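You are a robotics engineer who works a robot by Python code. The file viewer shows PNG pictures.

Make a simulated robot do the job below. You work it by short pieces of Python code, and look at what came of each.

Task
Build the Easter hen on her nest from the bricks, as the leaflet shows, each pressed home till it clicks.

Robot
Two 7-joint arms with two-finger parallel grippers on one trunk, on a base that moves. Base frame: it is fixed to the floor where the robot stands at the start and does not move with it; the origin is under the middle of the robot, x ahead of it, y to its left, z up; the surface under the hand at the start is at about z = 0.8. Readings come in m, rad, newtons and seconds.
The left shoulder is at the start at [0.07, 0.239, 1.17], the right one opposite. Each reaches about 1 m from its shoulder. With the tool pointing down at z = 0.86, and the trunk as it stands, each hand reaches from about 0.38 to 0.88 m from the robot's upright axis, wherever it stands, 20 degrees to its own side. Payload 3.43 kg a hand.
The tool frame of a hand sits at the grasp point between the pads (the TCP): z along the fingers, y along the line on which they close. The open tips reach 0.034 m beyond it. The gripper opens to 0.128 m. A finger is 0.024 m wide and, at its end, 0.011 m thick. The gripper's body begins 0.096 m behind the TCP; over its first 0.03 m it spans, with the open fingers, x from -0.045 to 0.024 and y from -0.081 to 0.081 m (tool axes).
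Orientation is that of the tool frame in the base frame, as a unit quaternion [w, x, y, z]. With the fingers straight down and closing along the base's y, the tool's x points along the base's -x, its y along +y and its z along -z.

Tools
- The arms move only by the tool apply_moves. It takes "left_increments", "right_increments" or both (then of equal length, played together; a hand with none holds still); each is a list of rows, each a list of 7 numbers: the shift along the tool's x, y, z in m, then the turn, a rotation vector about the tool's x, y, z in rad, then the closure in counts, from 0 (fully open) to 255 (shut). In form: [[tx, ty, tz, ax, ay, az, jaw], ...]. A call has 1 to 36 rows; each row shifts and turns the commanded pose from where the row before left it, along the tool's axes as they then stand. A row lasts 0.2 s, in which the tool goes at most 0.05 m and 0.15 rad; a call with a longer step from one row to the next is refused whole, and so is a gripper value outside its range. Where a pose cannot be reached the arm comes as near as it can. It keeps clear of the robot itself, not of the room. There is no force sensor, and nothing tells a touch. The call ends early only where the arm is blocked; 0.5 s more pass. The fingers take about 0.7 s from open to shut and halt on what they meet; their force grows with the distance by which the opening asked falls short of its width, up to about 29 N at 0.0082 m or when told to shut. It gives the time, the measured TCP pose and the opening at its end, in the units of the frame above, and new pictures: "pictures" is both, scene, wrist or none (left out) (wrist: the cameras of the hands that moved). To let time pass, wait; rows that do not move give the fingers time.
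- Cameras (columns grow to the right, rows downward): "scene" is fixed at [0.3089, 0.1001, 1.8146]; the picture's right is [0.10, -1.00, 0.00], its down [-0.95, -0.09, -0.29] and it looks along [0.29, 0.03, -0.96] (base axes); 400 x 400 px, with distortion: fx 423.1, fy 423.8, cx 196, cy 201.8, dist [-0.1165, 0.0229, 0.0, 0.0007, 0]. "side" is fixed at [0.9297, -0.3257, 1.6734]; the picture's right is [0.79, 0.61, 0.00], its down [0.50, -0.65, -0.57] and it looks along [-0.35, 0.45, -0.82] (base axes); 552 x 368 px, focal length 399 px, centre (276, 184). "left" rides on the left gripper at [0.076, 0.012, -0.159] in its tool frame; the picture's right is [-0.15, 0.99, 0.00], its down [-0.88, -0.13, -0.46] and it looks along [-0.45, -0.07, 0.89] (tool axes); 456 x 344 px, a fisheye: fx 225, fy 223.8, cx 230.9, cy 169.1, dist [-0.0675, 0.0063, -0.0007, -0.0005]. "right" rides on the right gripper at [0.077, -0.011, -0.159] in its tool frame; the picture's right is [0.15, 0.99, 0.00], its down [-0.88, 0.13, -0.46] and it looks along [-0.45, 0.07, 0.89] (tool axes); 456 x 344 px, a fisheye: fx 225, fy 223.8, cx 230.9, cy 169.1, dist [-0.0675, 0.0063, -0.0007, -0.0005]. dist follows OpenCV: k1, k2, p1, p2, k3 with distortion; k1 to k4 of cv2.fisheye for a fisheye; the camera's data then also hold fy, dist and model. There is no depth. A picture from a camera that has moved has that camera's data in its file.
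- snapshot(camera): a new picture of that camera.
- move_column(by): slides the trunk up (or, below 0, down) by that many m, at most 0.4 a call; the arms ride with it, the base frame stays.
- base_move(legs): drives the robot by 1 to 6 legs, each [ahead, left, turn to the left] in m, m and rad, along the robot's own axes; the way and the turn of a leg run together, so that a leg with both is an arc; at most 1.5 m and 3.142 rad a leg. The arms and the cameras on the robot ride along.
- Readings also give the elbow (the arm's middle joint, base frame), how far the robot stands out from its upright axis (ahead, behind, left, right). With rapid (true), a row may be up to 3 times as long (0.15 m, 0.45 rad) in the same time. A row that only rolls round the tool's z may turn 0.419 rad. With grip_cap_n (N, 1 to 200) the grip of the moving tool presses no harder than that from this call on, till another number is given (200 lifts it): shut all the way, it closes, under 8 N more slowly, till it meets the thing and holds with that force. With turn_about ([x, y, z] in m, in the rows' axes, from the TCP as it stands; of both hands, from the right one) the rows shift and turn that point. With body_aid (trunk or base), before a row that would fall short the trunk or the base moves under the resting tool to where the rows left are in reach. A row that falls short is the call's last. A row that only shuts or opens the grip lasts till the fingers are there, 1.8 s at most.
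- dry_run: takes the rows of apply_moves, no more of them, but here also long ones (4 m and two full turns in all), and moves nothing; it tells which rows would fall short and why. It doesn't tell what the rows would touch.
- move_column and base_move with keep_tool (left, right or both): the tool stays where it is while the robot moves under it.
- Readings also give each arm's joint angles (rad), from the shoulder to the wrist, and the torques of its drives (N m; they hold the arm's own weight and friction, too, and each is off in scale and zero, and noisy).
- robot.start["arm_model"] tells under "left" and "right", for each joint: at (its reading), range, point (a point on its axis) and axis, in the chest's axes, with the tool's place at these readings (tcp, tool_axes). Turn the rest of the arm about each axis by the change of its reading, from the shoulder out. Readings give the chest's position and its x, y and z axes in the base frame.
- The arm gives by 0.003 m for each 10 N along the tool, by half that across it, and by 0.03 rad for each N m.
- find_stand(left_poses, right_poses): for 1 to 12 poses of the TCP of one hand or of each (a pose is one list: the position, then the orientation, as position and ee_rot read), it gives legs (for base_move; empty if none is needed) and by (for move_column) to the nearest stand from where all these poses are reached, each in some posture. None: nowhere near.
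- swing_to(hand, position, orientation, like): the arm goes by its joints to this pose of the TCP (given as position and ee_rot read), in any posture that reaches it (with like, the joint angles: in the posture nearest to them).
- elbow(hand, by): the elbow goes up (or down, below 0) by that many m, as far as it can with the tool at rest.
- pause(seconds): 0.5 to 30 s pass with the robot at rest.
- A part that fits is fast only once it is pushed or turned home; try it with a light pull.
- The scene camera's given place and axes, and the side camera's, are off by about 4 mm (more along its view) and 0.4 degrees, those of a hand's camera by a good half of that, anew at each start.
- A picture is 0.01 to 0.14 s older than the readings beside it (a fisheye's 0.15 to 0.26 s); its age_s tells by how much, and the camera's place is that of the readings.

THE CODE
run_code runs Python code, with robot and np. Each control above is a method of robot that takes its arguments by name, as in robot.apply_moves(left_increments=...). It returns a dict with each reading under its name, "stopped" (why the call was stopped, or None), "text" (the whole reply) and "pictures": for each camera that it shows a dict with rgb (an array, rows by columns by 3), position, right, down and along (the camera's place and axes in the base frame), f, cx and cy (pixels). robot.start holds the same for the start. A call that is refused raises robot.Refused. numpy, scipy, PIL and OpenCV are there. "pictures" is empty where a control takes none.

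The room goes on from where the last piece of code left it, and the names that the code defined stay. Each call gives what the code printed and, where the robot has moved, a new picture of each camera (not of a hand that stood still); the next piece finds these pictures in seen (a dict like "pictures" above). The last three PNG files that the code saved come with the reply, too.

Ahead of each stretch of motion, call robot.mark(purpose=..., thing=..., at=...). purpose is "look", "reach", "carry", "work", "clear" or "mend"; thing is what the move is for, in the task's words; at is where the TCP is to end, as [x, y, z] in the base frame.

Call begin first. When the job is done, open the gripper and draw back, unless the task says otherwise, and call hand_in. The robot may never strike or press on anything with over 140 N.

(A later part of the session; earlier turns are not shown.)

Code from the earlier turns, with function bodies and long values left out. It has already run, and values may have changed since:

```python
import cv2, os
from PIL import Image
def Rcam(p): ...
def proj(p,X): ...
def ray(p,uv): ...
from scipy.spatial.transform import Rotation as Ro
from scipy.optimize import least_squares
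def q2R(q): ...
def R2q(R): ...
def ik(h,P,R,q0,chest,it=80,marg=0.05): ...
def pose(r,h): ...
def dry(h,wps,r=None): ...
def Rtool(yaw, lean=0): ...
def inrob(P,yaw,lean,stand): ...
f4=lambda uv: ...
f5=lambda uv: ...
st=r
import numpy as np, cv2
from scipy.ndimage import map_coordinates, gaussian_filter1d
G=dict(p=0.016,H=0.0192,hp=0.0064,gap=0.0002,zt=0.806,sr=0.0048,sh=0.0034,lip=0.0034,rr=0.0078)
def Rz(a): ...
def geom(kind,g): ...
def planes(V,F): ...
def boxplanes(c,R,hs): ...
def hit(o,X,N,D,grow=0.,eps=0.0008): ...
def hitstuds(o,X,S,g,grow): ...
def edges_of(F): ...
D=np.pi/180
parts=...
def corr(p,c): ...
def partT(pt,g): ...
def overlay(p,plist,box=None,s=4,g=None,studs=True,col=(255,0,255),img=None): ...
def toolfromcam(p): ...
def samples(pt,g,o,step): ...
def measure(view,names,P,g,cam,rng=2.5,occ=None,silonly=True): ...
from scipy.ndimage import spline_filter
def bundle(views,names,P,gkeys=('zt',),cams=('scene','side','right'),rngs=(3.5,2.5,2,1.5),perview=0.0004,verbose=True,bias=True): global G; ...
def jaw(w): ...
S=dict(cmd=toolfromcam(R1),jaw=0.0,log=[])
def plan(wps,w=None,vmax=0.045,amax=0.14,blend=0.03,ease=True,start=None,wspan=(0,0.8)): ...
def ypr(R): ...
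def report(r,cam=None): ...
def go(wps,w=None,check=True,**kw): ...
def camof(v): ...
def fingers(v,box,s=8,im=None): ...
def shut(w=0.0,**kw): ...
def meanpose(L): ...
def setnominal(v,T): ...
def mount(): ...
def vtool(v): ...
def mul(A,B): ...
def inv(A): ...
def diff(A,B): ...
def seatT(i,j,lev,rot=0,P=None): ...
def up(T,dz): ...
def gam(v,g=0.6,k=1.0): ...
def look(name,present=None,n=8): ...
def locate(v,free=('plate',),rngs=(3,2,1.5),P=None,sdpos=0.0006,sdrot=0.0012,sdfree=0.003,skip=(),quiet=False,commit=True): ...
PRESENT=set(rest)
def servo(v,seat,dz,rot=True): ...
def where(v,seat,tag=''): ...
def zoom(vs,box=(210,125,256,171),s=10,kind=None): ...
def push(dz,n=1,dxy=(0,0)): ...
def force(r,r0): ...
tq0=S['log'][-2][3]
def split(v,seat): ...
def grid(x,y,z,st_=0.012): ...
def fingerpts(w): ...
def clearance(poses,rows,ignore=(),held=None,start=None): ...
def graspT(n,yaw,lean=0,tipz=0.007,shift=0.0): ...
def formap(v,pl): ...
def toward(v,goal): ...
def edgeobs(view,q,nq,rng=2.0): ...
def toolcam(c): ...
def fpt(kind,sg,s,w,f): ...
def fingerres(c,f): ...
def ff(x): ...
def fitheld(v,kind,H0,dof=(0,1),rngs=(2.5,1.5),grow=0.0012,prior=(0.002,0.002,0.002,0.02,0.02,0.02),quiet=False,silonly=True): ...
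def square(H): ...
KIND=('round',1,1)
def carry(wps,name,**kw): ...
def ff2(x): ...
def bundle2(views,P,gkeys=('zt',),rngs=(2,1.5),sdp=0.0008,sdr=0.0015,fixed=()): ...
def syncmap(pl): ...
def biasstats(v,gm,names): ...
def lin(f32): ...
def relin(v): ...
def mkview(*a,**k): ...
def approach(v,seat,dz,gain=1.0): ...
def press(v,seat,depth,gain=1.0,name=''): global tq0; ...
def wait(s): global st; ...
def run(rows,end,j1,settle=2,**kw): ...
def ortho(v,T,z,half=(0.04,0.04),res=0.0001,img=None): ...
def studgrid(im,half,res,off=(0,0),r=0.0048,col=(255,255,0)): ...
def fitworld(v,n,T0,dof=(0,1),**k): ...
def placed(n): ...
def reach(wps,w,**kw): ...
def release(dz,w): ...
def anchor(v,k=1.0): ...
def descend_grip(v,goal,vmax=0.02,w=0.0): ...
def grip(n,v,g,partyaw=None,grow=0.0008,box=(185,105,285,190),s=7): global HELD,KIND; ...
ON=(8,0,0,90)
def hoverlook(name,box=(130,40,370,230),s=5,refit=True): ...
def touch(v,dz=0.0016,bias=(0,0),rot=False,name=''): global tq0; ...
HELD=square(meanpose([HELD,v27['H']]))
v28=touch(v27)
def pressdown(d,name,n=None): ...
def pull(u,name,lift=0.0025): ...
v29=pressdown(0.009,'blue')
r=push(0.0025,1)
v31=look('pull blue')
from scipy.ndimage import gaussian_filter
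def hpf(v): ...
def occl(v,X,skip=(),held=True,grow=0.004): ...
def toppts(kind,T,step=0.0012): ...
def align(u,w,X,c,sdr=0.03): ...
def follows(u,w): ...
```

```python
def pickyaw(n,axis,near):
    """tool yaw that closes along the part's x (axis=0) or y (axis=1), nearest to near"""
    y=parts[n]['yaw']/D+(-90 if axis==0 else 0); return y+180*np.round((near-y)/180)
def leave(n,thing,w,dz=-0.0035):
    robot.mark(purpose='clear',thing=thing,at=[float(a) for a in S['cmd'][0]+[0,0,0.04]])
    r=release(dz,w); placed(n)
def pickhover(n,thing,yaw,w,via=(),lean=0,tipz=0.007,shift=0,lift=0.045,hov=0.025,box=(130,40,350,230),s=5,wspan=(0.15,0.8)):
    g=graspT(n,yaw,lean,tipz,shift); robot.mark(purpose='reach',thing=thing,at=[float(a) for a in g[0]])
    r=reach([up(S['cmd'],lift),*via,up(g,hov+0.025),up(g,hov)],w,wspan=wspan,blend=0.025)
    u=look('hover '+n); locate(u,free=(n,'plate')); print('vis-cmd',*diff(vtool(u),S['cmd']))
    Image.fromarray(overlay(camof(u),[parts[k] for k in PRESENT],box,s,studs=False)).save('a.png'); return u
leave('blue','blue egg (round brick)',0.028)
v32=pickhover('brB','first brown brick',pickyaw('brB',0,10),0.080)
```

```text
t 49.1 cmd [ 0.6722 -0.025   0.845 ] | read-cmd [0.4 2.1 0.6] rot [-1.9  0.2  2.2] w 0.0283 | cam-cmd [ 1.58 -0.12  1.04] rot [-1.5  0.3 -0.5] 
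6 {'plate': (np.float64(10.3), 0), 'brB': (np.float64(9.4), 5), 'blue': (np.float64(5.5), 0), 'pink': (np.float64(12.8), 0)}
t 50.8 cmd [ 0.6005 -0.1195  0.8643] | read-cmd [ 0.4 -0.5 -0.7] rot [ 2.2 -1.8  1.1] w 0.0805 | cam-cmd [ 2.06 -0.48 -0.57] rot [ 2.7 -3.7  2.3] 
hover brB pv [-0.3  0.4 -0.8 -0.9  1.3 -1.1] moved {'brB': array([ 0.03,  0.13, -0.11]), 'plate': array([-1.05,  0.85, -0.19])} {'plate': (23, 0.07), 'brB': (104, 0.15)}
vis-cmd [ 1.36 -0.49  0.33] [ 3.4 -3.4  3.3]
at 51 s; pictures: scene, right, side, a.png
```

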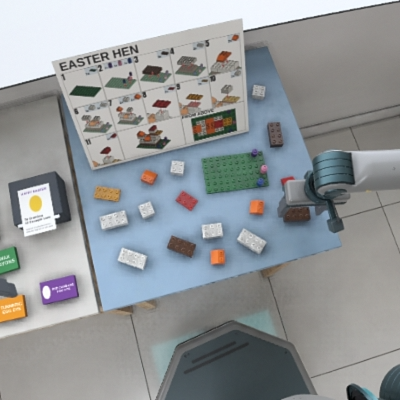

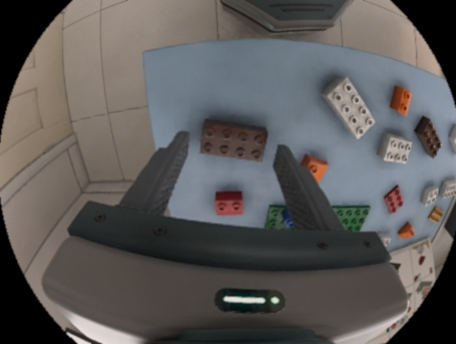

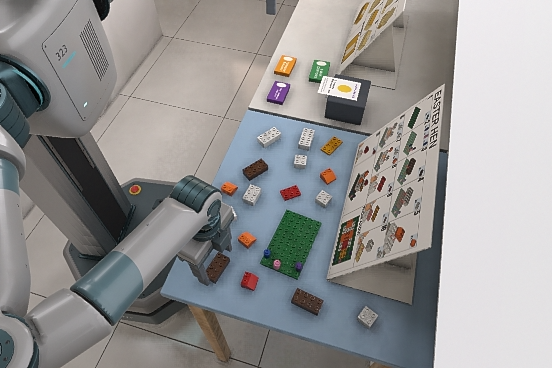

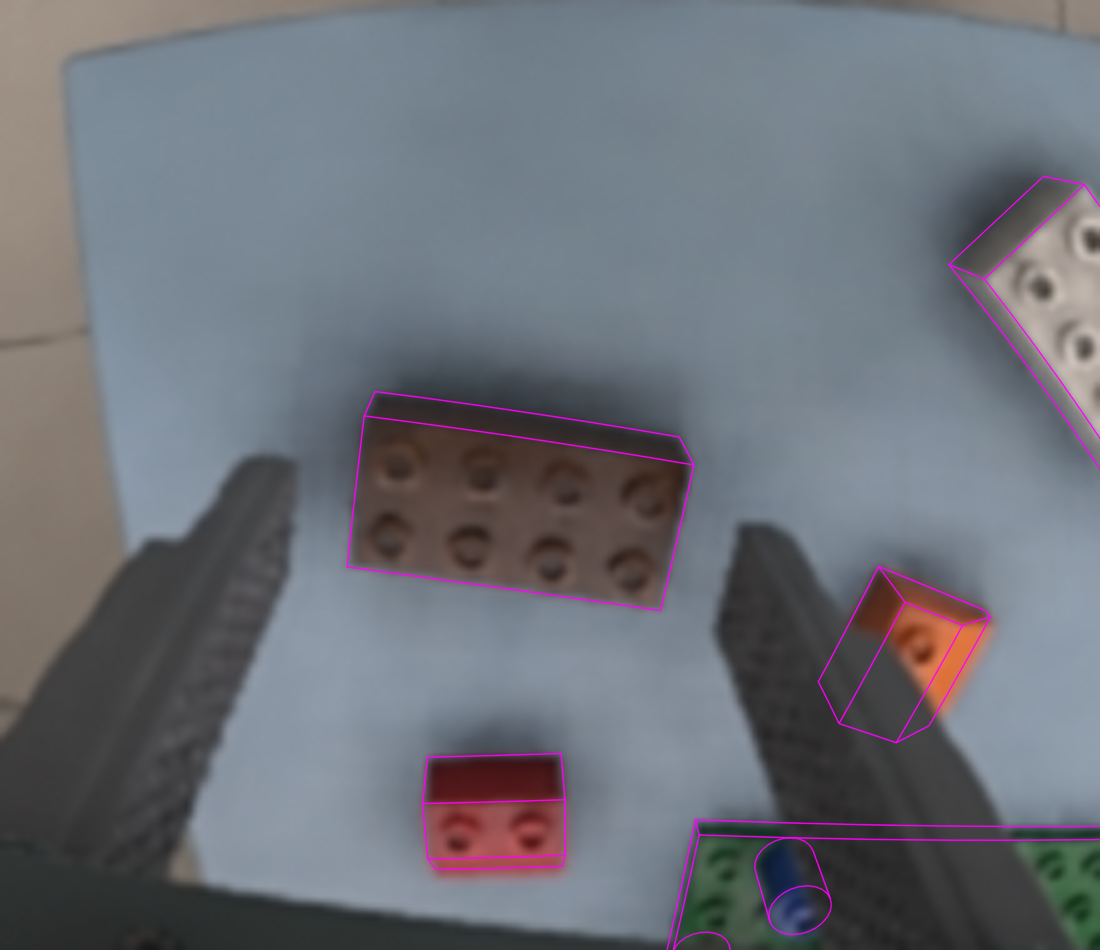

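```python
g=graspT('brB',pickyaw('brB',0,10),0,0.007)
v33=grip('brB',v32,g,box=(175,105,295,190),s=6)
print(HELD[1].round(3))
```

```text
t 52.8 cmd [ 0.5991 -0.119   0.839 ] | read-cmd [1.1 0.4 0.4] rot [4.9 2.7 0.4] w 0.0625 | cam-cmd [ 2.97 -0.65  0.73] rot [ 4.5  3.6 -1.5] 
grip brB pv [-0.4 -0.1 -0.1 -0.2 -0.4  0.1] moved {} {}
tool-goal [ 0.6  -0.2   0.31] [ 1.1  6.2 -4.1]
expected in tool [ 0.31  0.2  41.32]
held fit 76 res 0.12 shift mm [0.25 0.27 0.  ] deg [0.   0.   0.13] in tool [ 4.000e-02 -2.500e-01  4.131e+01]
[[-0.002 -1.     0.006]
 [-1.     0.002  0.   ]
 [-0.    -0.006 -1.   ]]
at 53 s; pictures: scene, right, side, a.png
```

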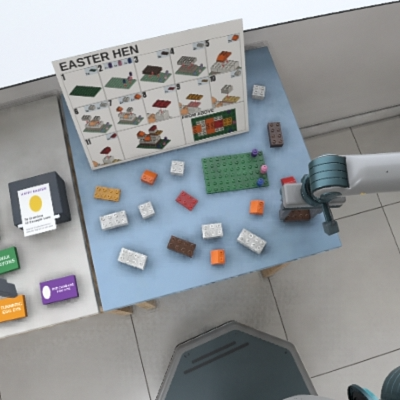

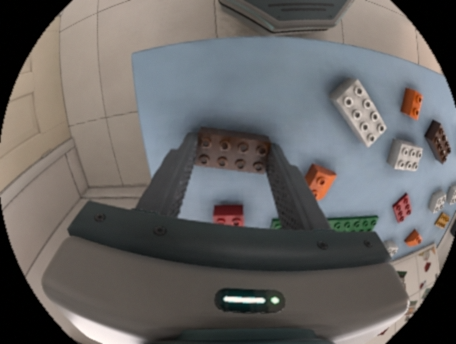

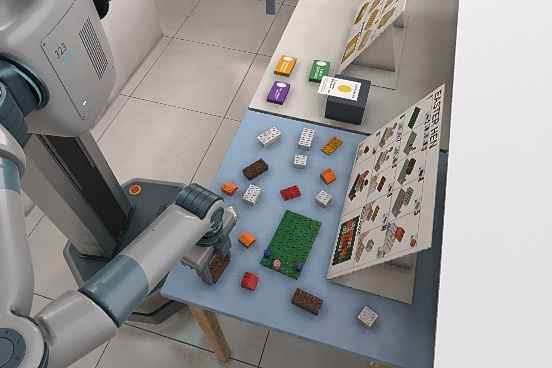

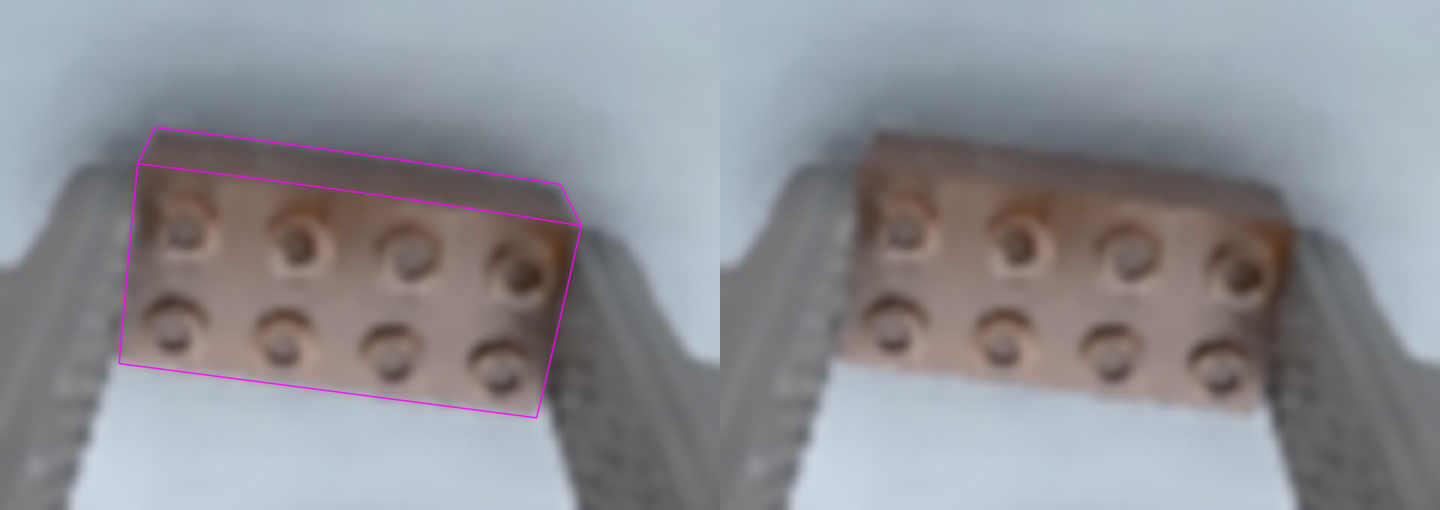

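```python
def sq(H):
    p,R=square(H); p[1]=-0.00025; return p,R
def carryto(thing,via=(),lift=0.05,hov=0.007,off=(0,0),high=0.04):
    goal=mul(seatT(*ON),inv(HELD)); print(goal[0],ypr(goal[1])); o=seatT(0,0,0)[1]@[off[0],off[1],0]; gh=(goal[0]+o,goal[1])
    robot.mark(purpose='carry',thing=thing,at=[float(a) for a in goal[0]])
    s0=S['cmd']; ztop=max(s0[0][2]+lift,gh[0][2]+high)
    return carry([up(s0,lift),*via,((gh[0][0],gh[0][1],ztop),gh[1]),up(gh,hov)],thing,blend=0.025)
HELD=sq(HELD); anchor(v33); ON=(2.5,3.5,0,0)
r=carryto('first brown brick')
v34=hoverlook('brB')
```

```text
[0.70554595 0.07412861 0.84602335] [13.66  0.34  0.  ]
8 {'table': (np.float64(8.6), 0), 'plate': (np.float64(3.6), 7)}
t 55.0 cmd [0.7055 0.0741 0.853 ] | read-cmd [-1.3  0.1  0.3] rot [ 2.4  2.4 -3.9] w 0.0625 | cam-cmd [-1.61  0.99  0.31] rot [ 0.8  0.4 -3.5] 
hover brB pv [ 0.4 -0.2 -1.  -0.2 -0.7 -2.5] moved {'plate': array([0.59, 0.38, 0.22])} {'plate': (163, 0.15), 'pink': (37, 0.52)}
 held-seat (part axes) mm [-0.75 -2.49  8.07] deg [-0.03  0.01 -0.33] | vis-cmd [-2.12  0.54  1.07]
hover brB vs table [-0.75 -2.49  7.94] vs model [-0.62 -2.72  8.87]
held fit 35 res 0.42 shift mm [ 0.38 -0.39  0.  ] deg [ 0.    0.   -0.06] in tool [ 0.43 -0.63 41.32]
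at 55 s; pictures: scene, right, side, a.png
```

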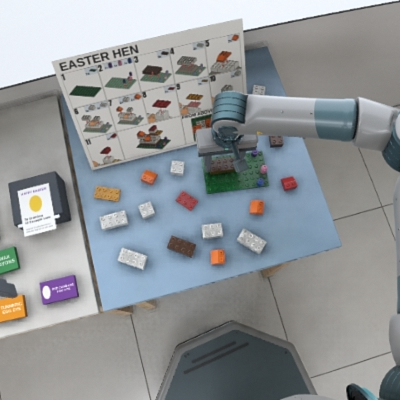

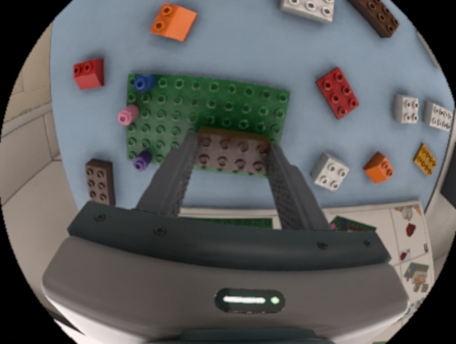

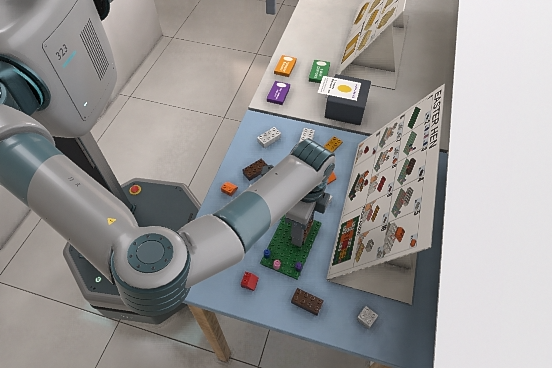

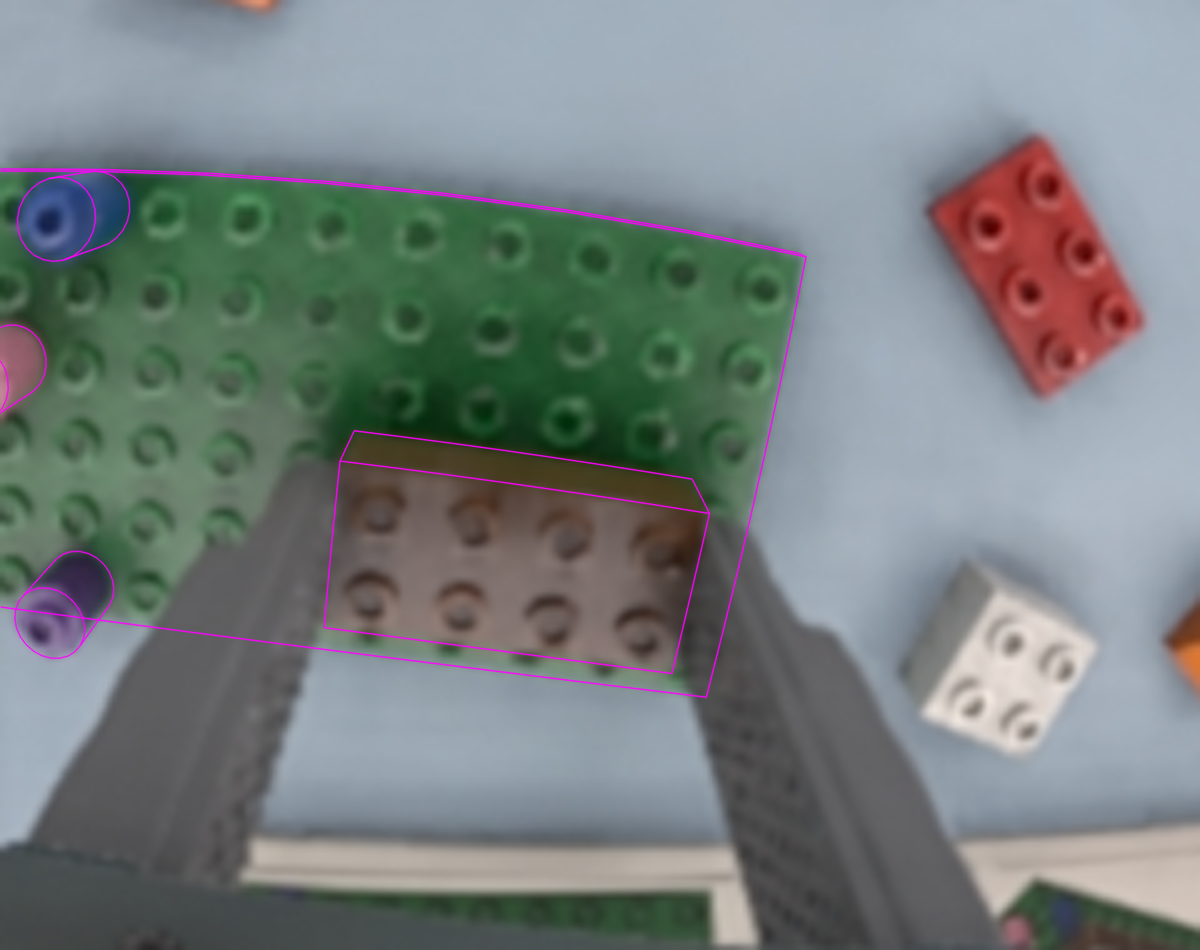

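```python
_measure=measure
def measure(view,names,P,g,cam,rng=2.5,occ=None,silonly=True):
    m=_measure(view,names,P,g,cam,rng,occ,silonly)
    if view.get('held') is None or names==['held'] or not m: return m
    H,kind=view['held']; mp,mR=mount(); R=Rcam(cam).T@mR; T=mul((cam['position']-R@mp,R),H)
    V,F,_=geom(kind,g); V=V.copy(); V[V[:,2]>V[:,2].max()-1e-6,2]+=0.002; N,Dd=planes(V@T[1].T+T[0],F)
    d=ray(cam,np.array([e[4:6] for e in m])); bad=hit(cam['position'],cam['position']+d,N,Dd,grow=0.002,eps=0)
    return [e for e,b in zip(m,bad) if not b]
_look=look
HOLD=True
def look(name,present=None,n=8):
    v=_look(name,set(PRESENT) if present is None else present,n)
    if HOLD and st['right_width']<S.get('wopen',1) and S['jaw']>250 and not name.startswith('grip'): v['held']=(HELD,KIND)
    return v
def slip(u,w):
    T=mul(vtool(u),HELD); X=toppts(KIND,T,0.0008); c=T[0]+[0,0,0.01]
    V=geom(KIND,G)[0]; L=(X-T[0])@T[1]; X=X[(np.abs(L[:,0])<V[:,0].max()-0.002)&(np.abs(L[:,1])<V[:,1].max()-0.002)]
    X=X[occl(u,X,skip=PRESENT,held=False,grow=0.001)]; x=align(u,w,X,c,0.01); print('  slip in the grip (part axes) mm',np.round(T[1].T@x[:3]*1000,2),'deg',np.round(T[1].T@x[3:]/D,2))
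    return x
v34['held']=(HELD,KIND); locate(v34); where(v34,seatT(*ON)); slip(v33,v34)
def nudge(v,dz=0.0055,rot=True,bias=(0,0),name=''):
    seat=seatT(*ON); seat=(seat[0]+seat[1]@[bias[0],bias[1],0],seat[1]); t=servo(v,seat,dz,rot=rot); rows,end,j1,_=plan([t],None,vmax=0.01,blend=0,ease=False)
    r=run(rows,end,j1,settle=3); u=look('near '+name); locate(u); u['e'],u['r']=where(u,seatT(*ON)); return u
robot.mark(purpose='work',thing='press the first brown brick home',at=[float(a) for a in mul(seatT(*ON),inv(HELD))[0]])
v35=nudge(v34)
```

```text
hover brB pv [ 0.4 -0.2 -0.9 -0.1 -0.7 -2.5] moved {'plate': array([ 0.05,  0.01, -0.04])} {'plate': (140, 0.12), 'pink': (37, 0.52)}
 held-seat (part axes) mm [-0.76 -2.56  8.04] deg [-0.04  0.01 -0.29] | vis-cmd [-2.12  0.55  1.04]
  slip in the grip (part axes) mm [-0.3   0.04 -0.73] deg [-2.51  1.52  0.65]
t 55.8 cmd [0.7082 0.074  0.8505] | read-cmd [-0.7  0.9 -1.2] rot [-1.2  0.6  1.3] w 0.0625 | cam-cmd [-0.4   0.29  0.08] rot [0.1 3.1 2.5] 
near  pv [ 0.2 -0.5 -0.4  0.3  0.1 -0. ] moved {'plate': array([ 0.1 ,  0.04, -0.03])} {'plate': (131, 0.15), 'w23': (32, 0.52), 'blue': (34, 0.56), 'pink': (33, 0.54)}
 held-seat (part axes) mm [0.25 0.65 3.98] deg [-0.09 -0.01  0.25] | vis-cmd [-1.25  0.52 -0.48]
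at 56 s; pictures: scene, right, side
```

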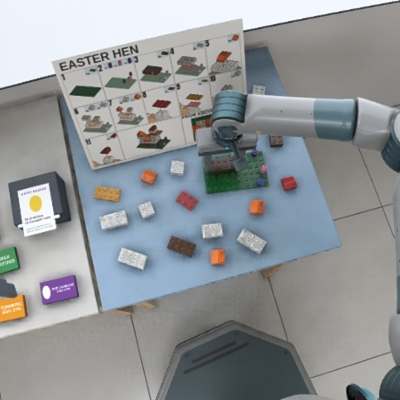

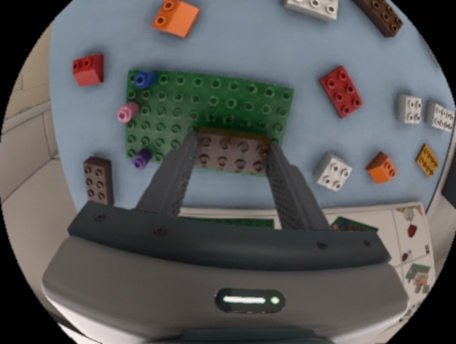

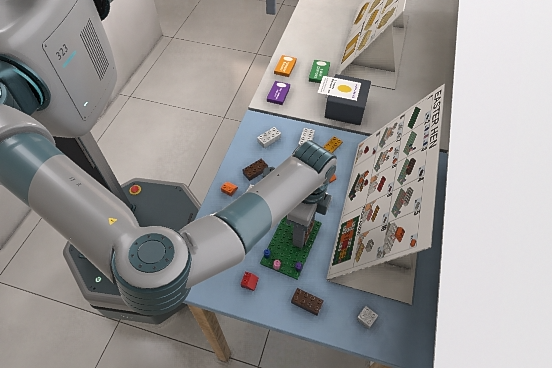

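```python
def touch(v,dz=0.0014,bias=(0,0),gain=1.0,rot=False,name=''):
    """correct sideways while still clear, then sink to a light touch"""
    global tq0
    tq0=st['right_joint torques']; seat=seatT(*ON); seat=(seat[0]+seat[1]@[bias[0],bias[1],0],seat[1]); c=S['cmd']; t=servo(v,seat,0.0,rot=rot)
    t=(c[0]+(t[0]-c[0])*[gain,gain,1],t[1]); S['home']=t
    h=c[0][2]-t[0][2]; zs=([0.0062,0.005,0.004] if h>0.0065 else [min(h,0.005),min(h,0.004)])+[dz]; rows=[]; q=c
    for z in zs:
        T=up(t,z); rows.append([*map(float,q[1].T@(T[0]-q[0])),*map(float,Ro.from_matrix(q[1].T@T[1]).as_rotvec()),S['jaw']]); q=T
    r=run(rows,q,S['jaw']); u=look('touch '+name); locate(u); u['e'],u['r']=where(u,seatT(*ON)); print('force',force(r,tq0)); return u
fitheld(v35,KIND,HELD,dof=(1,3),silonly=False)
v36=touch(v35,gain=0.8)
```

```text
held fit 50 res 0.28 shift mm [ 0.   -0.55  0.  ] deg [-1.91  0.    0.  ] in tool [ 0.59 -0.25 41.32]
t 56.9 cmd [0.7076 0.0741 0.8479] | read-cmd [-1.4  1.2  2.1] rot [0.8 0.8 1.3] w 0.0625 | cam-cmd [-0.3   0.79  2.33] rot [0.3 2.3 1.8] 
touch  pv [ 0.3 -1.2  0.3  0.2 -0.5 -0.2] moved {'plate': array([0.03, 0.4 , 0.48])} {'plate': (143, 0.14), 'w23': (35, 0.52), 'pink': (37, 0.57)}
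 held-seat (part axes) mm [ 0.17 -0.23  3.28] deg [-0.05  0.   -0.27] | vis-cmd [-1.87  0.76  1.4 ]
force [-1.1 -3.6  6.6]
at 57 s; pictures: scene, side
```

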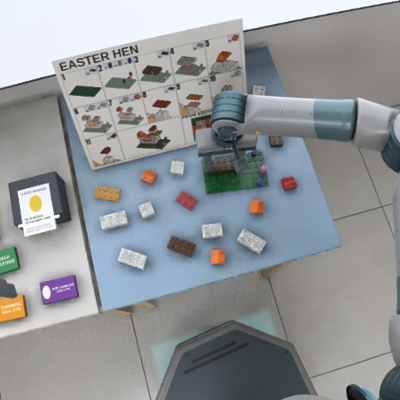

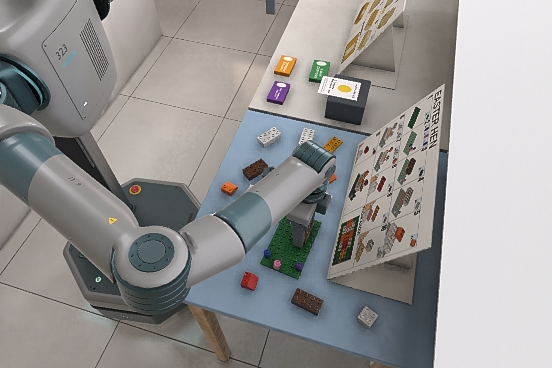

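```python
v37=pressdown(0.007,'brB'); follows(v36,v37); slip(v36,v37)
Image.fromarray(zoom([v35,v36,v37],(180,110,290,185),5)).save('a.png')
```

```text
t 57.8 cmd [0.7076 0.0741 0.8409] | read-cmd [-1.5  1.3  8.7] rot [-1.  -1.4  1. ] w 0.0625 | cam-cmd [-2.19  0.5   8.54] rot [-0.3 -0.9  1.7] 
pressed brB pv [ 0.  -0.5  0.5 -0.5  0.2  0.1] moved {'plate': array([-0.09,  0.03, -0.  ])} {'plate': (146, 0.12), 'w23': (35, 0.57), 'blue': (37, 0.59), 'pink': (34, 0.58)}
 held-seat (part axes) mm [ 0.1  -0.16  2.89] deg [ 0.12 -0.05 -0.27] | vis-cmd [-2.03  0.88  8.01]
pressed brB vs table [ 0.1  -0.16  2.82] vs model [ 0.07 -0.27  3.27]
force [-0.6 -5.3 16. ]
  model moved in the picture by mm [-0.01 -0.03  0.52] mrad [ 0.3 -1.2  0.4] 6876
  table moved in the picture by mm [-0.03 -0.02  0.43] mrad [-0.4  1.7  0.3] 6990
  slip in the grip (part axes) mm [-0.02  0.3  -0.39] deg [0.69 0.26 0.1 ]
at 58 s; pictures: scene, side, a.png
```

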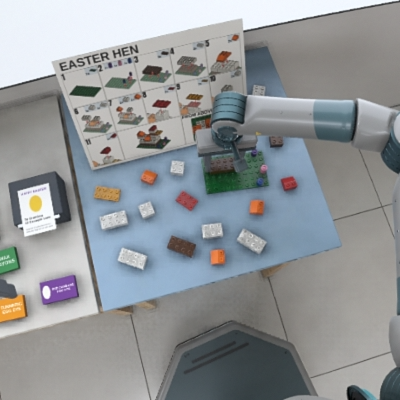

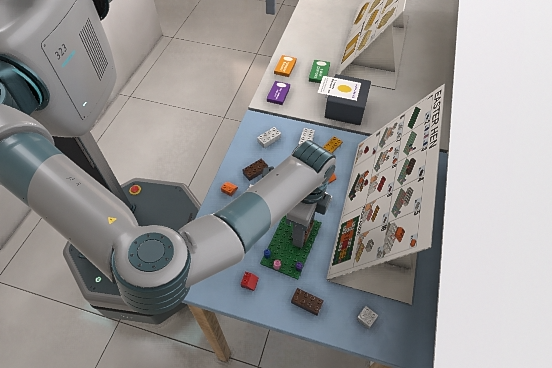

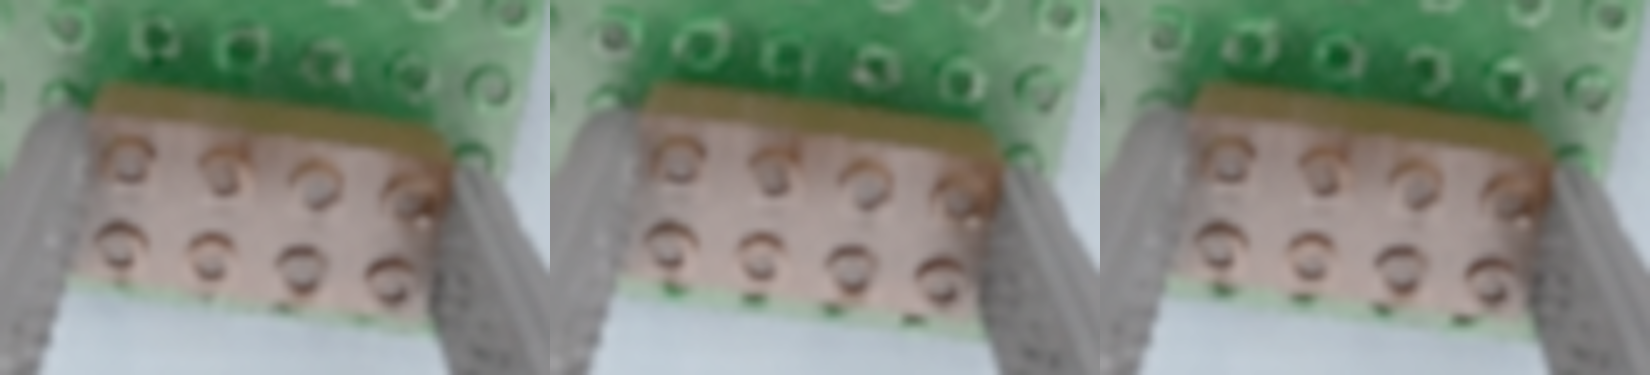

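```python
v38=pressdown(0.008,'brB'); follows(v37,v38); slip(v37,v38)
Image.fromarray(zoom([v36,v37,v38],(180,110,290,185),5)).save('a.png')
```

```text
t 58.7 cmd [0.7076 0.0741 0.8329] | read-cmd [-0.5  1.7 13.6] rot [-1.  -1.4  1. ] w 0.0625 | cam-cmd [-2.01  0.2  13.62] rot [-0.7  0.6  1.2] 
pressed brB pv [ 0.2 -1.   0.4 -0.1 -0.2 -0.3] moved {'plate': array([-0.06, -0.  , -0.03])} {'plate': (162, 0.14), 'w23': (29, 0.6), 'orA': (37, 0.62), 'blue': (36, 0.58), 'pink': (37, 0.52)}
 held-seat (part axes) mm [ 0.13 -0.13 -0.26] deg [ 0.05 -0.08 -0.25] | vis-cmd [-1.99  0.89 12.86]
pressed brB vs table [ 0.13 -0.12 -0.37] vs model [ 0.14 -0.28  0.36]
force [-1.9 -6.1 27.6]
  model moved in the picture by mm [-0.13  0.05  3.19] mrad [0.5 1.3 0.6] 6879
  table moved in the picture by mm [-0.06 -0.01  3.22] mrad [ 1.1 -0.8 -0.2] 6970
  slip in the grip (part axes) mm [ 0.01 -0.17  0.12] deg [-1.11  0.18 -0.02]
at 59 s; pictures: scene, right, side, a.png
```

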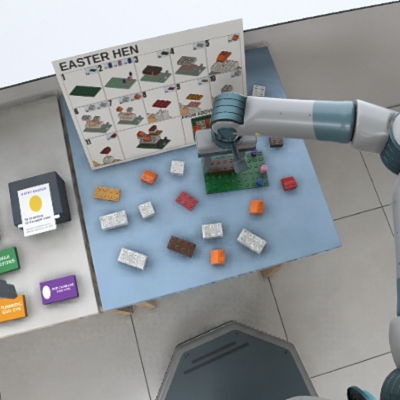

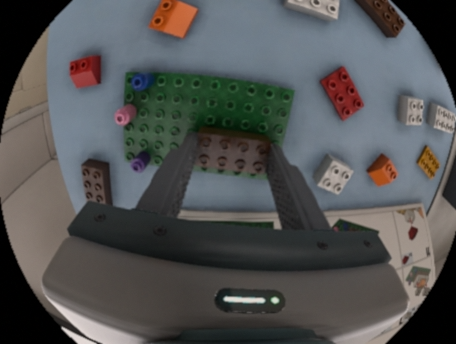

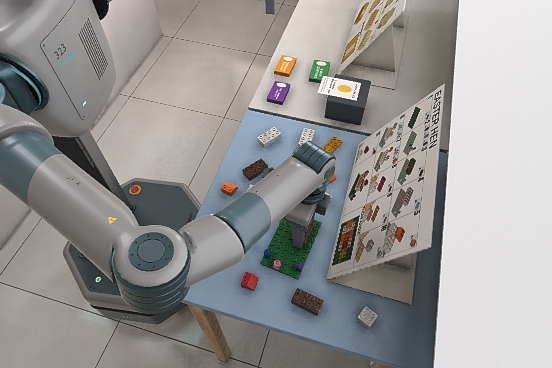

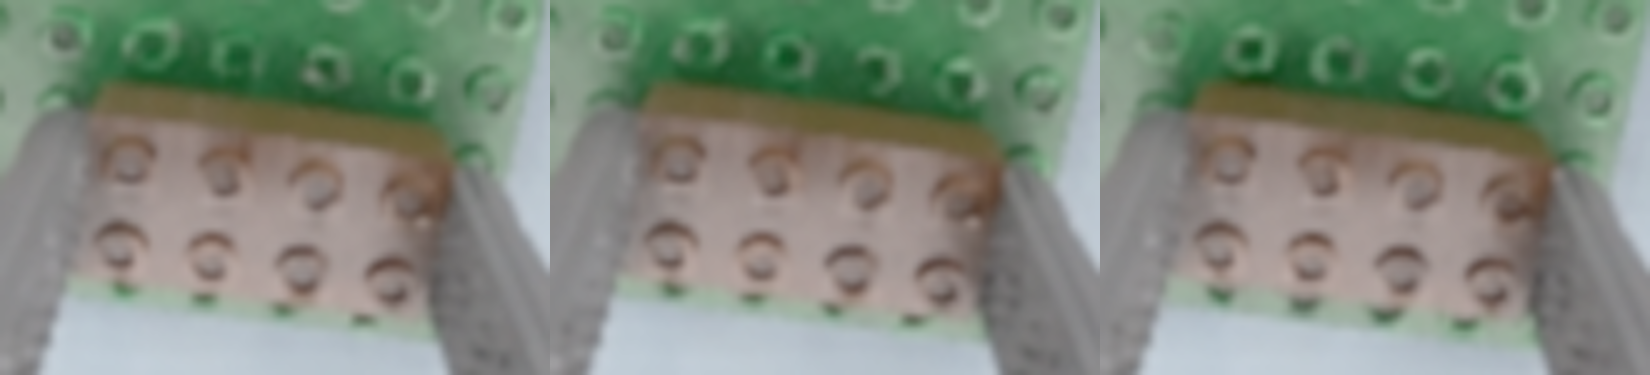

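```python
v39=pressdown(0.003,'brB'); o=follows(v38,v39)
def pull(u,name,lift=0.0045):
    robot.mark(purpose='work',thing='light pull on the '+name,at=[float(a) for a in S['home'][0]+[0,0,lift]])
    dz=S['home'][0][2]+u['e'][2]+lift-S['cmd'][0][2]
    r=push(dz,int(np.ceil(dz/0.008))); w=look('pull '+name); print('force',force(r,tq0)); locate(u,quiet=True); w['o']=follows(u,w); return w
if o['model'][2]<0.0004: v40=pull(v39,'first brown brick',0.004)
```

```text
t 59.4 cmd [0.7076 0.0741 0.8299] | read-cmd [-0.6  1.8 16.5] rot [-1.  -1.4  1. ] w 0.0625 | cam-cmd [-1.94  0.17 16.55] rot [-0.9  0.1  1.3] 
pressed brB pv [ 0.3 -0.9  0.3 -0.2 -0.2 -0.3] moved {'plate': array([-0.01,  0.05,  0.01])} {'plate': (161, 0.15), 'w23': (30, 0.58), 'orA': (37, 0.64), 'blue': (33, 0.67), 'pink': (38, 0.52)}
 held-seat (part axes) mm [ 0.15 -0.1  -0.3 ] deg [ 0.07 -0.09 -0.25] | vis-cmd [-1.99  0.94 15.82]
pressed brB vs table [ 0.14 -0.09 -0.4 ] vs model [ 0.18 -0.25  0.35]
force [-1.7 -7.9 33.3]
  model moved in the picture by mm [ 0.   -0.   -0.01] mrad [-0.4  0.2 -0.1] 6912
  table moved in the picture by mm [-0.02 -0.03  0.02] mrad [ 0.   0.2 -0. ] 6805
t 60.7 cmd [0.7076 0.0741 0.8502] | read-cmd [-2.7  0.2 -1.2] rot [ 2.5  3.  -0.9] w 0.0625 | cam-cmd [-0.97  0.7   1.56] rot [0.9 2.1 1.9] 
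force [-0.5 -3.2  0.3]
  model moved in the picture by mm [ 0.01  0.01 -0.03] mrad [ 0.3 -0.4 -0.2] 6915
  table moved in the picture by mm [ 0.69  0.84 -4.42] mrad [-0.9 -2.6 -0.8] 6805
at 61 s; pictures: scene, right, side
```

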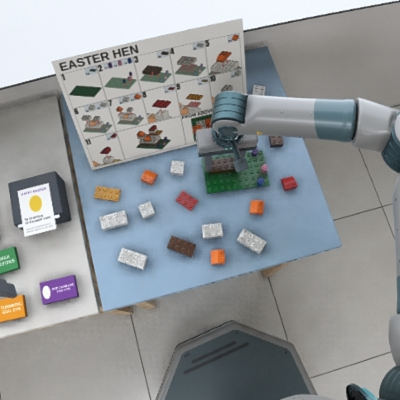

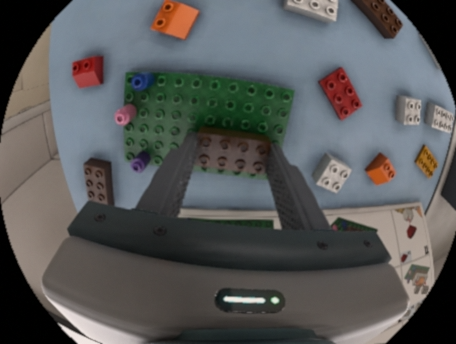

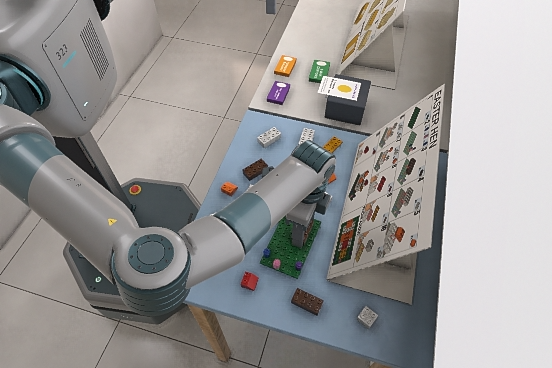

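```python
def lifted(w): return float(np.clip(-w['o']['table'][2]+w['o']['model'][2],0,0.006)) if 'table' in w['o'] else 0.003
leave('brB','first brown brick',0.076,dz=-lifted(v40)-0.001)
v41=pickhover('brC','second brown brick',pickyaw('brC',0,0),0.080,lift=0.05)
```

```text
t 61.4 cmd [0.7076 0.0741 0.8448] | read-cmd [-0.8  0.9  1.3] rot [ 0.3  4.8 -0.9] w 0.0764 | cam-cmd [0.85 0.23 0.49] rot [-0.5  2.4  2.7] 
8 {'plate': (np.float64(11.2), 0), 'brB': (np.float64(4.9), 0), 'brC': (np.float64(9.4), 7)}
t 64.3 cmd [0.4924 0.1524 0.8643] | read-cmd [-1.4  1.1 -0.3] rot [-1.7  2.2 -0.3] w 0.0804 | cam-cmd [-0.23  1.06  0.08] rot [-2.4  4.3 -2. ] 
hover brC pv [ 0.1 -0.3 -0.6 -0.3  1.3  0.2] moved {'brC': array([-0.48, -0.31,  0.14]), 'plate': array([0., 0., 0.])} {'brC': (104, 0.16), 'w23': (21, 0.55)}
vis-cmd [-1.27  1.52  0.25] [-0.8  2.8 -0.7]
at 64 s; pictures: scene, right, side, a.png
```

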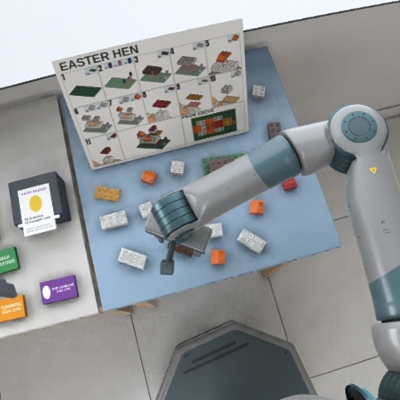

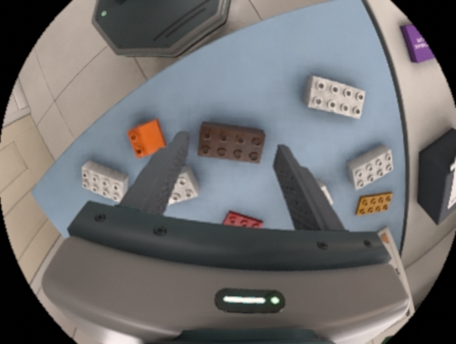

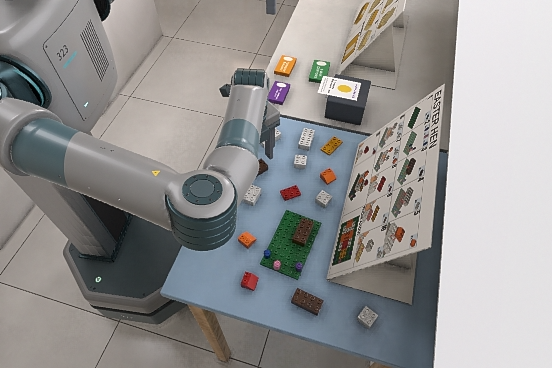

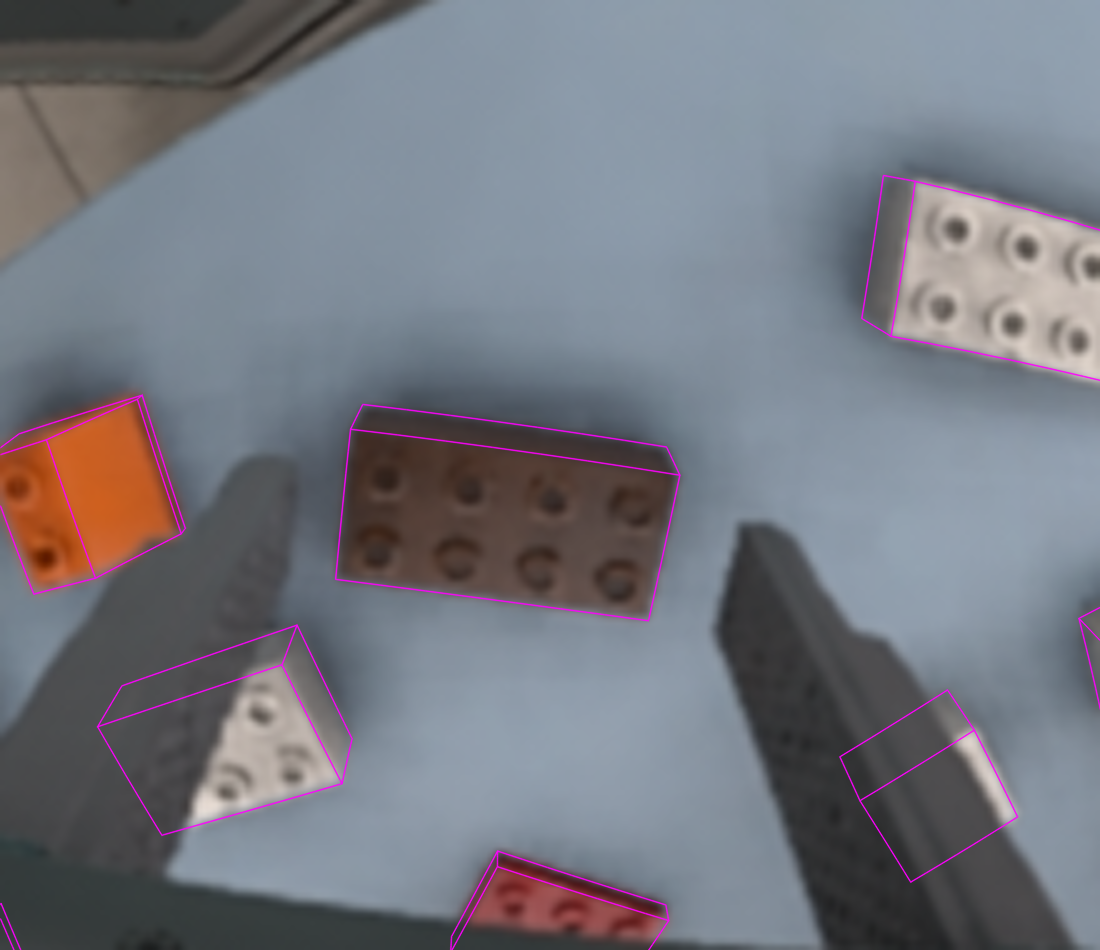

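```python
g=graspT('brC',pickyaw('brC',0,0),0,0.007)
v42=grip('brC',v41,g,box=(175,105,295,190),s=6); os.replace('a.png','b.png')
assert 0.060<st['right_width']<0.065
HELD=sq(HELD); anchor(v42); ON=(2.5,1.5,0,0)
def hoverlook(name,box=(130,40,370,230),s=5):
    u=look('hover '+name); locate(u); u['e'],u['r']=where(u,seatT(*ON))
    Image.fromarray(overlay(camof(u),[parts[n] for n in PRESENT if n=='plate' or 'on' in parts[n]]+[dict(kind=KIND,T=mul(vtool(u),HELD))],box,s,studs=False,img=gam(u,0.8,1.15))).save('a.png')
    return u
r=carryto('second brown brick',off=(0,-0.005),high=0.045)
v43=hoverlook('brC')
```

```text
t 66.2 cmd [0.4932 0.1506 0.8391] | read-cmd [-0.   1.5 -0.4] rot [-3.3 -0.9 -5.4] w 0.0626 | cam-cmd [ 0.87  0.87 -0.6 ] rot [-3.2 -0.2 -5.1] 
grip brC pv [-0.9 -1.2 -0.7  0.4  0.8 -0.6] moved {} {'w24B': (77, 0.51)}
tool-goal [ 0.26 -0.88 -0.67] [-2.  -3.  -3.6]
expected in tool [ 0.61  0.83 40.33]
held fit 78 res 0.15 shift mm [0.   0.78 0.  ] deg [0.   0.   0.25] in tool [-0.17 -0.   40.33]
[0.67418263 0.06709067 0.84504361] [14.28 -0.2   0.  ]
8 {'table': (np.float64(8.0), 0), 'plate': (np.float64(3.6), 7), 'brB': (np.float64(5.4), 6), 'w23': (np.float64(13.8), 1)}
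t 69.2 cmd [0.6693 0.0659 0.852 ] | read-cmd [-1.8  1.4  2. ] rot [ 1.9 -2.4  1.4] w 0.0626 | cam-cmd [-1.14  1.03  0.95] rot [ 6.2 -1.9  1.5] 
hover brC pv [-1.1 -0.3  0.3 -0.2 -0.5 -0.2] moved {'plate': array([-0.04, -1.08, -0.16])} {'plate': (117, 0.13), 'brB': (13, 0.55), 'w22A': (15, 0.48), 'pink': (35, 0.83)}
 held-seat (part axes) mm [-1.42 -5.7   8.09] deg [0.19 0.16 0.24] | vis-cmd [-1.09  0.06  1.09]
at 69 s; pictures: scene, right, side, b.png, a.png
```

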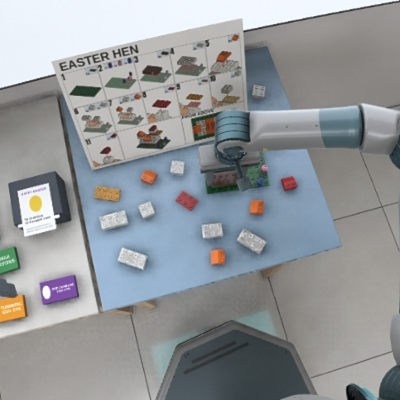

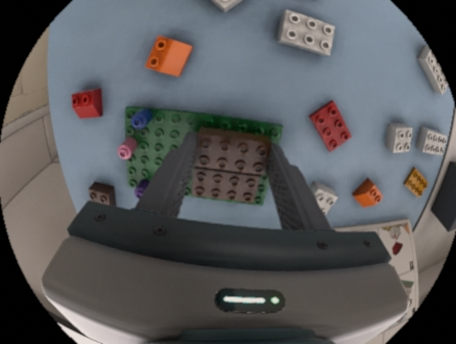

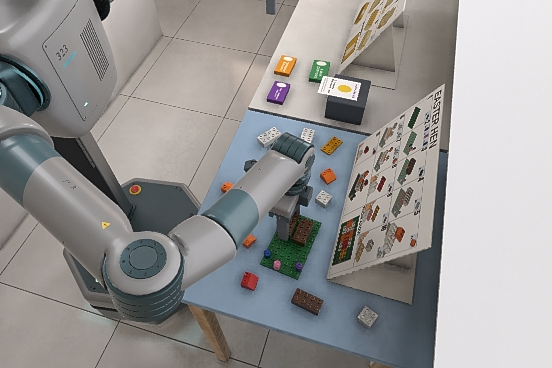

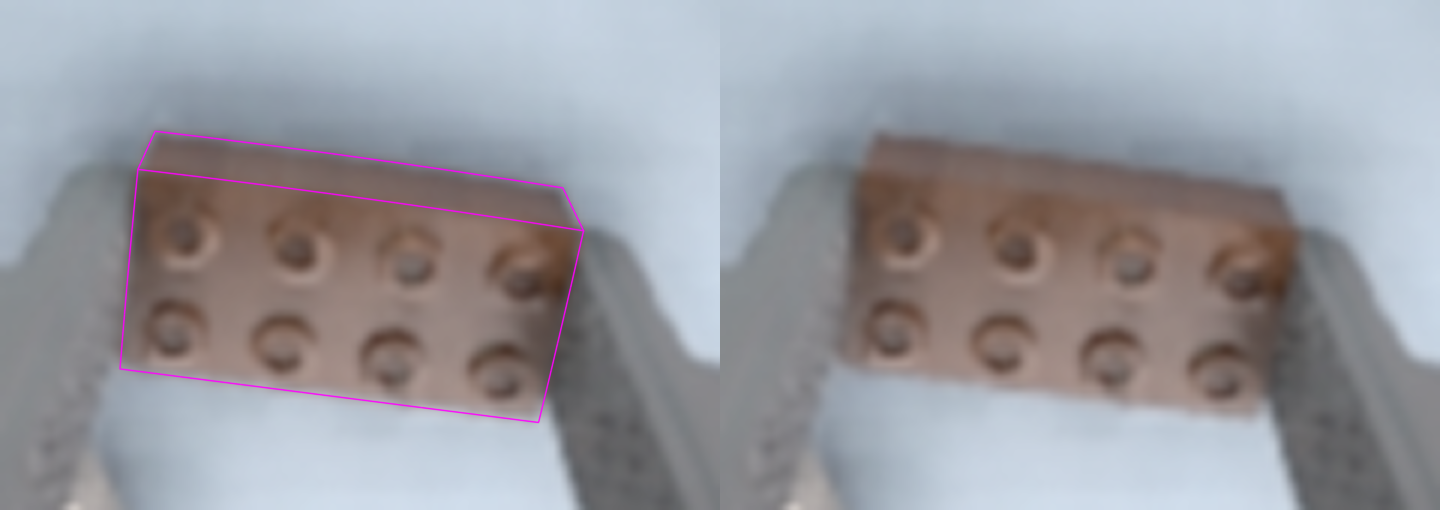

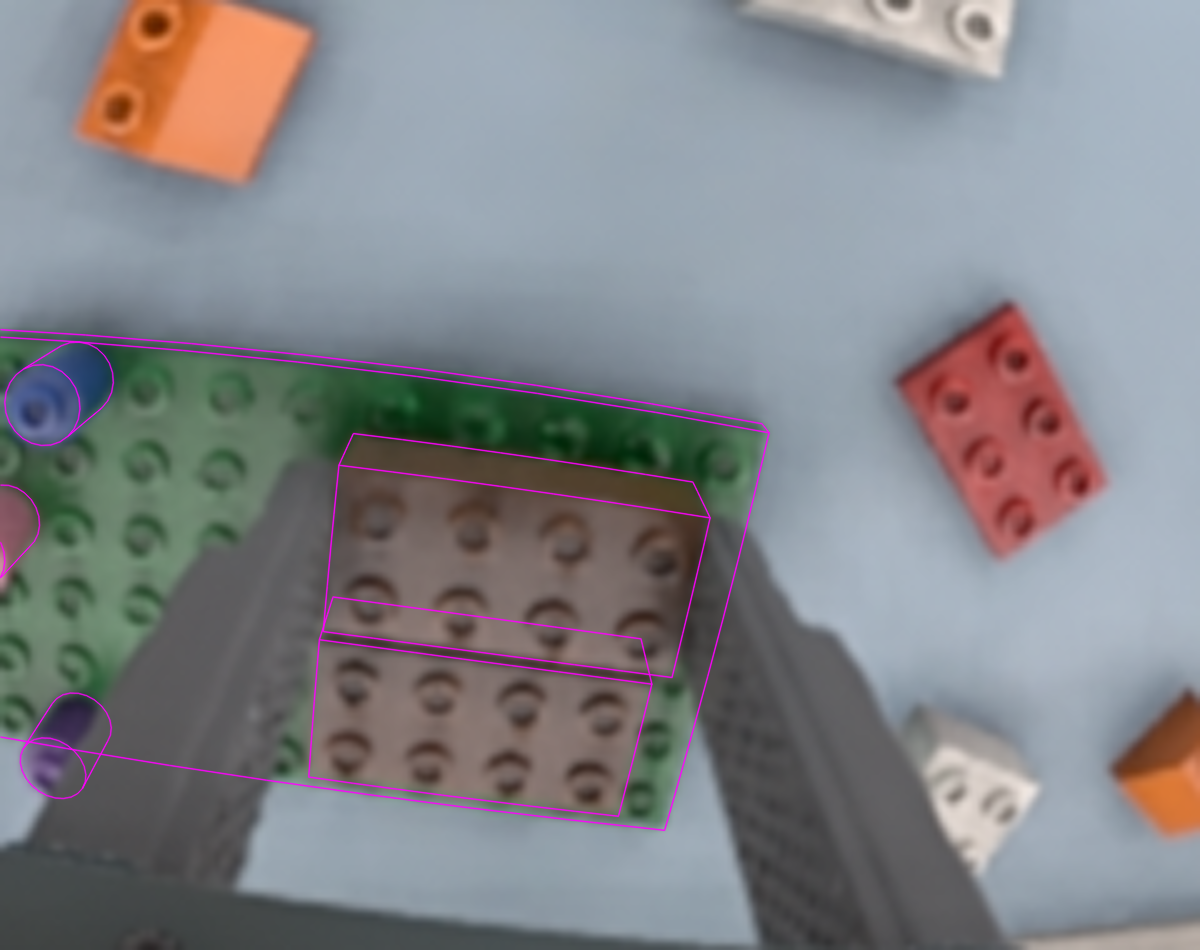

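```python
robot.mark(purpose='work',thing='press the second brown brick home',at=[float(a) for a in mul(seatT(*ON),inv(HELD))[0]])
v44=nudge(v43,dz=0.006)
if np.hypot(*v44['e'][:2])<0.0013: v45=touch(v44,gain=0.8)
```

```text
t 70.0 cmd [0.6753 0.066  0.8499] | read-cmd [-0.4  2.5  0.8] rot [ 1.3 -3.4 -0.6] w 0.0626 | cam-cmd [-0.37  1.67  2.83] rot [-0.7 -4.2 -0.5] 
near  pv [-0.1 -1.1  0.4  0.7 -2.1  1. ] moved {'plate': array([ 0.08, -0.15,  0.13])} {'plate': (121, 0.16), 'brB': (37, 0.47), 'w24A': (2, 0.89), 'w22A': (26, 0.46), 'pink': (36, 0.54)}
 held-seat (part axes) mm [-1.17  0.39  5.83] deg [-0.01 -0.29 -0.35] | vis-cmd [-1.03  1.3   0.93]
t 71.1 cmd [0.6752 0.065  0.8455] | read-cmd [-0.8  1.7  3. ] rot [ 1.3 -3.4 -0.6] w 0.0626 | cam-cmd [0.75 0.73 2.93] rot [ 0.4 -4.8 -1.7] 
touch  pv [ 0.  -0.8  0.1  0.6 -0.7 -0.5] moved {'plate': array([-0.11, -0.23, -0.07])} {'plate': (121, 0.13), 'brB': (36, 0.55), 'w22A': (25, 0.5), 'pink': (35, 0.73)}
 held-seat (part axes) mm [0.08 0.38 2.93] deg [ 0.02 -0.23 -0.2 ] | vis-cmd [-0.73  0.82  2.46]
force [-1.7 -3.7  7.3]
at 71 s; pictures: scene, right, side
```

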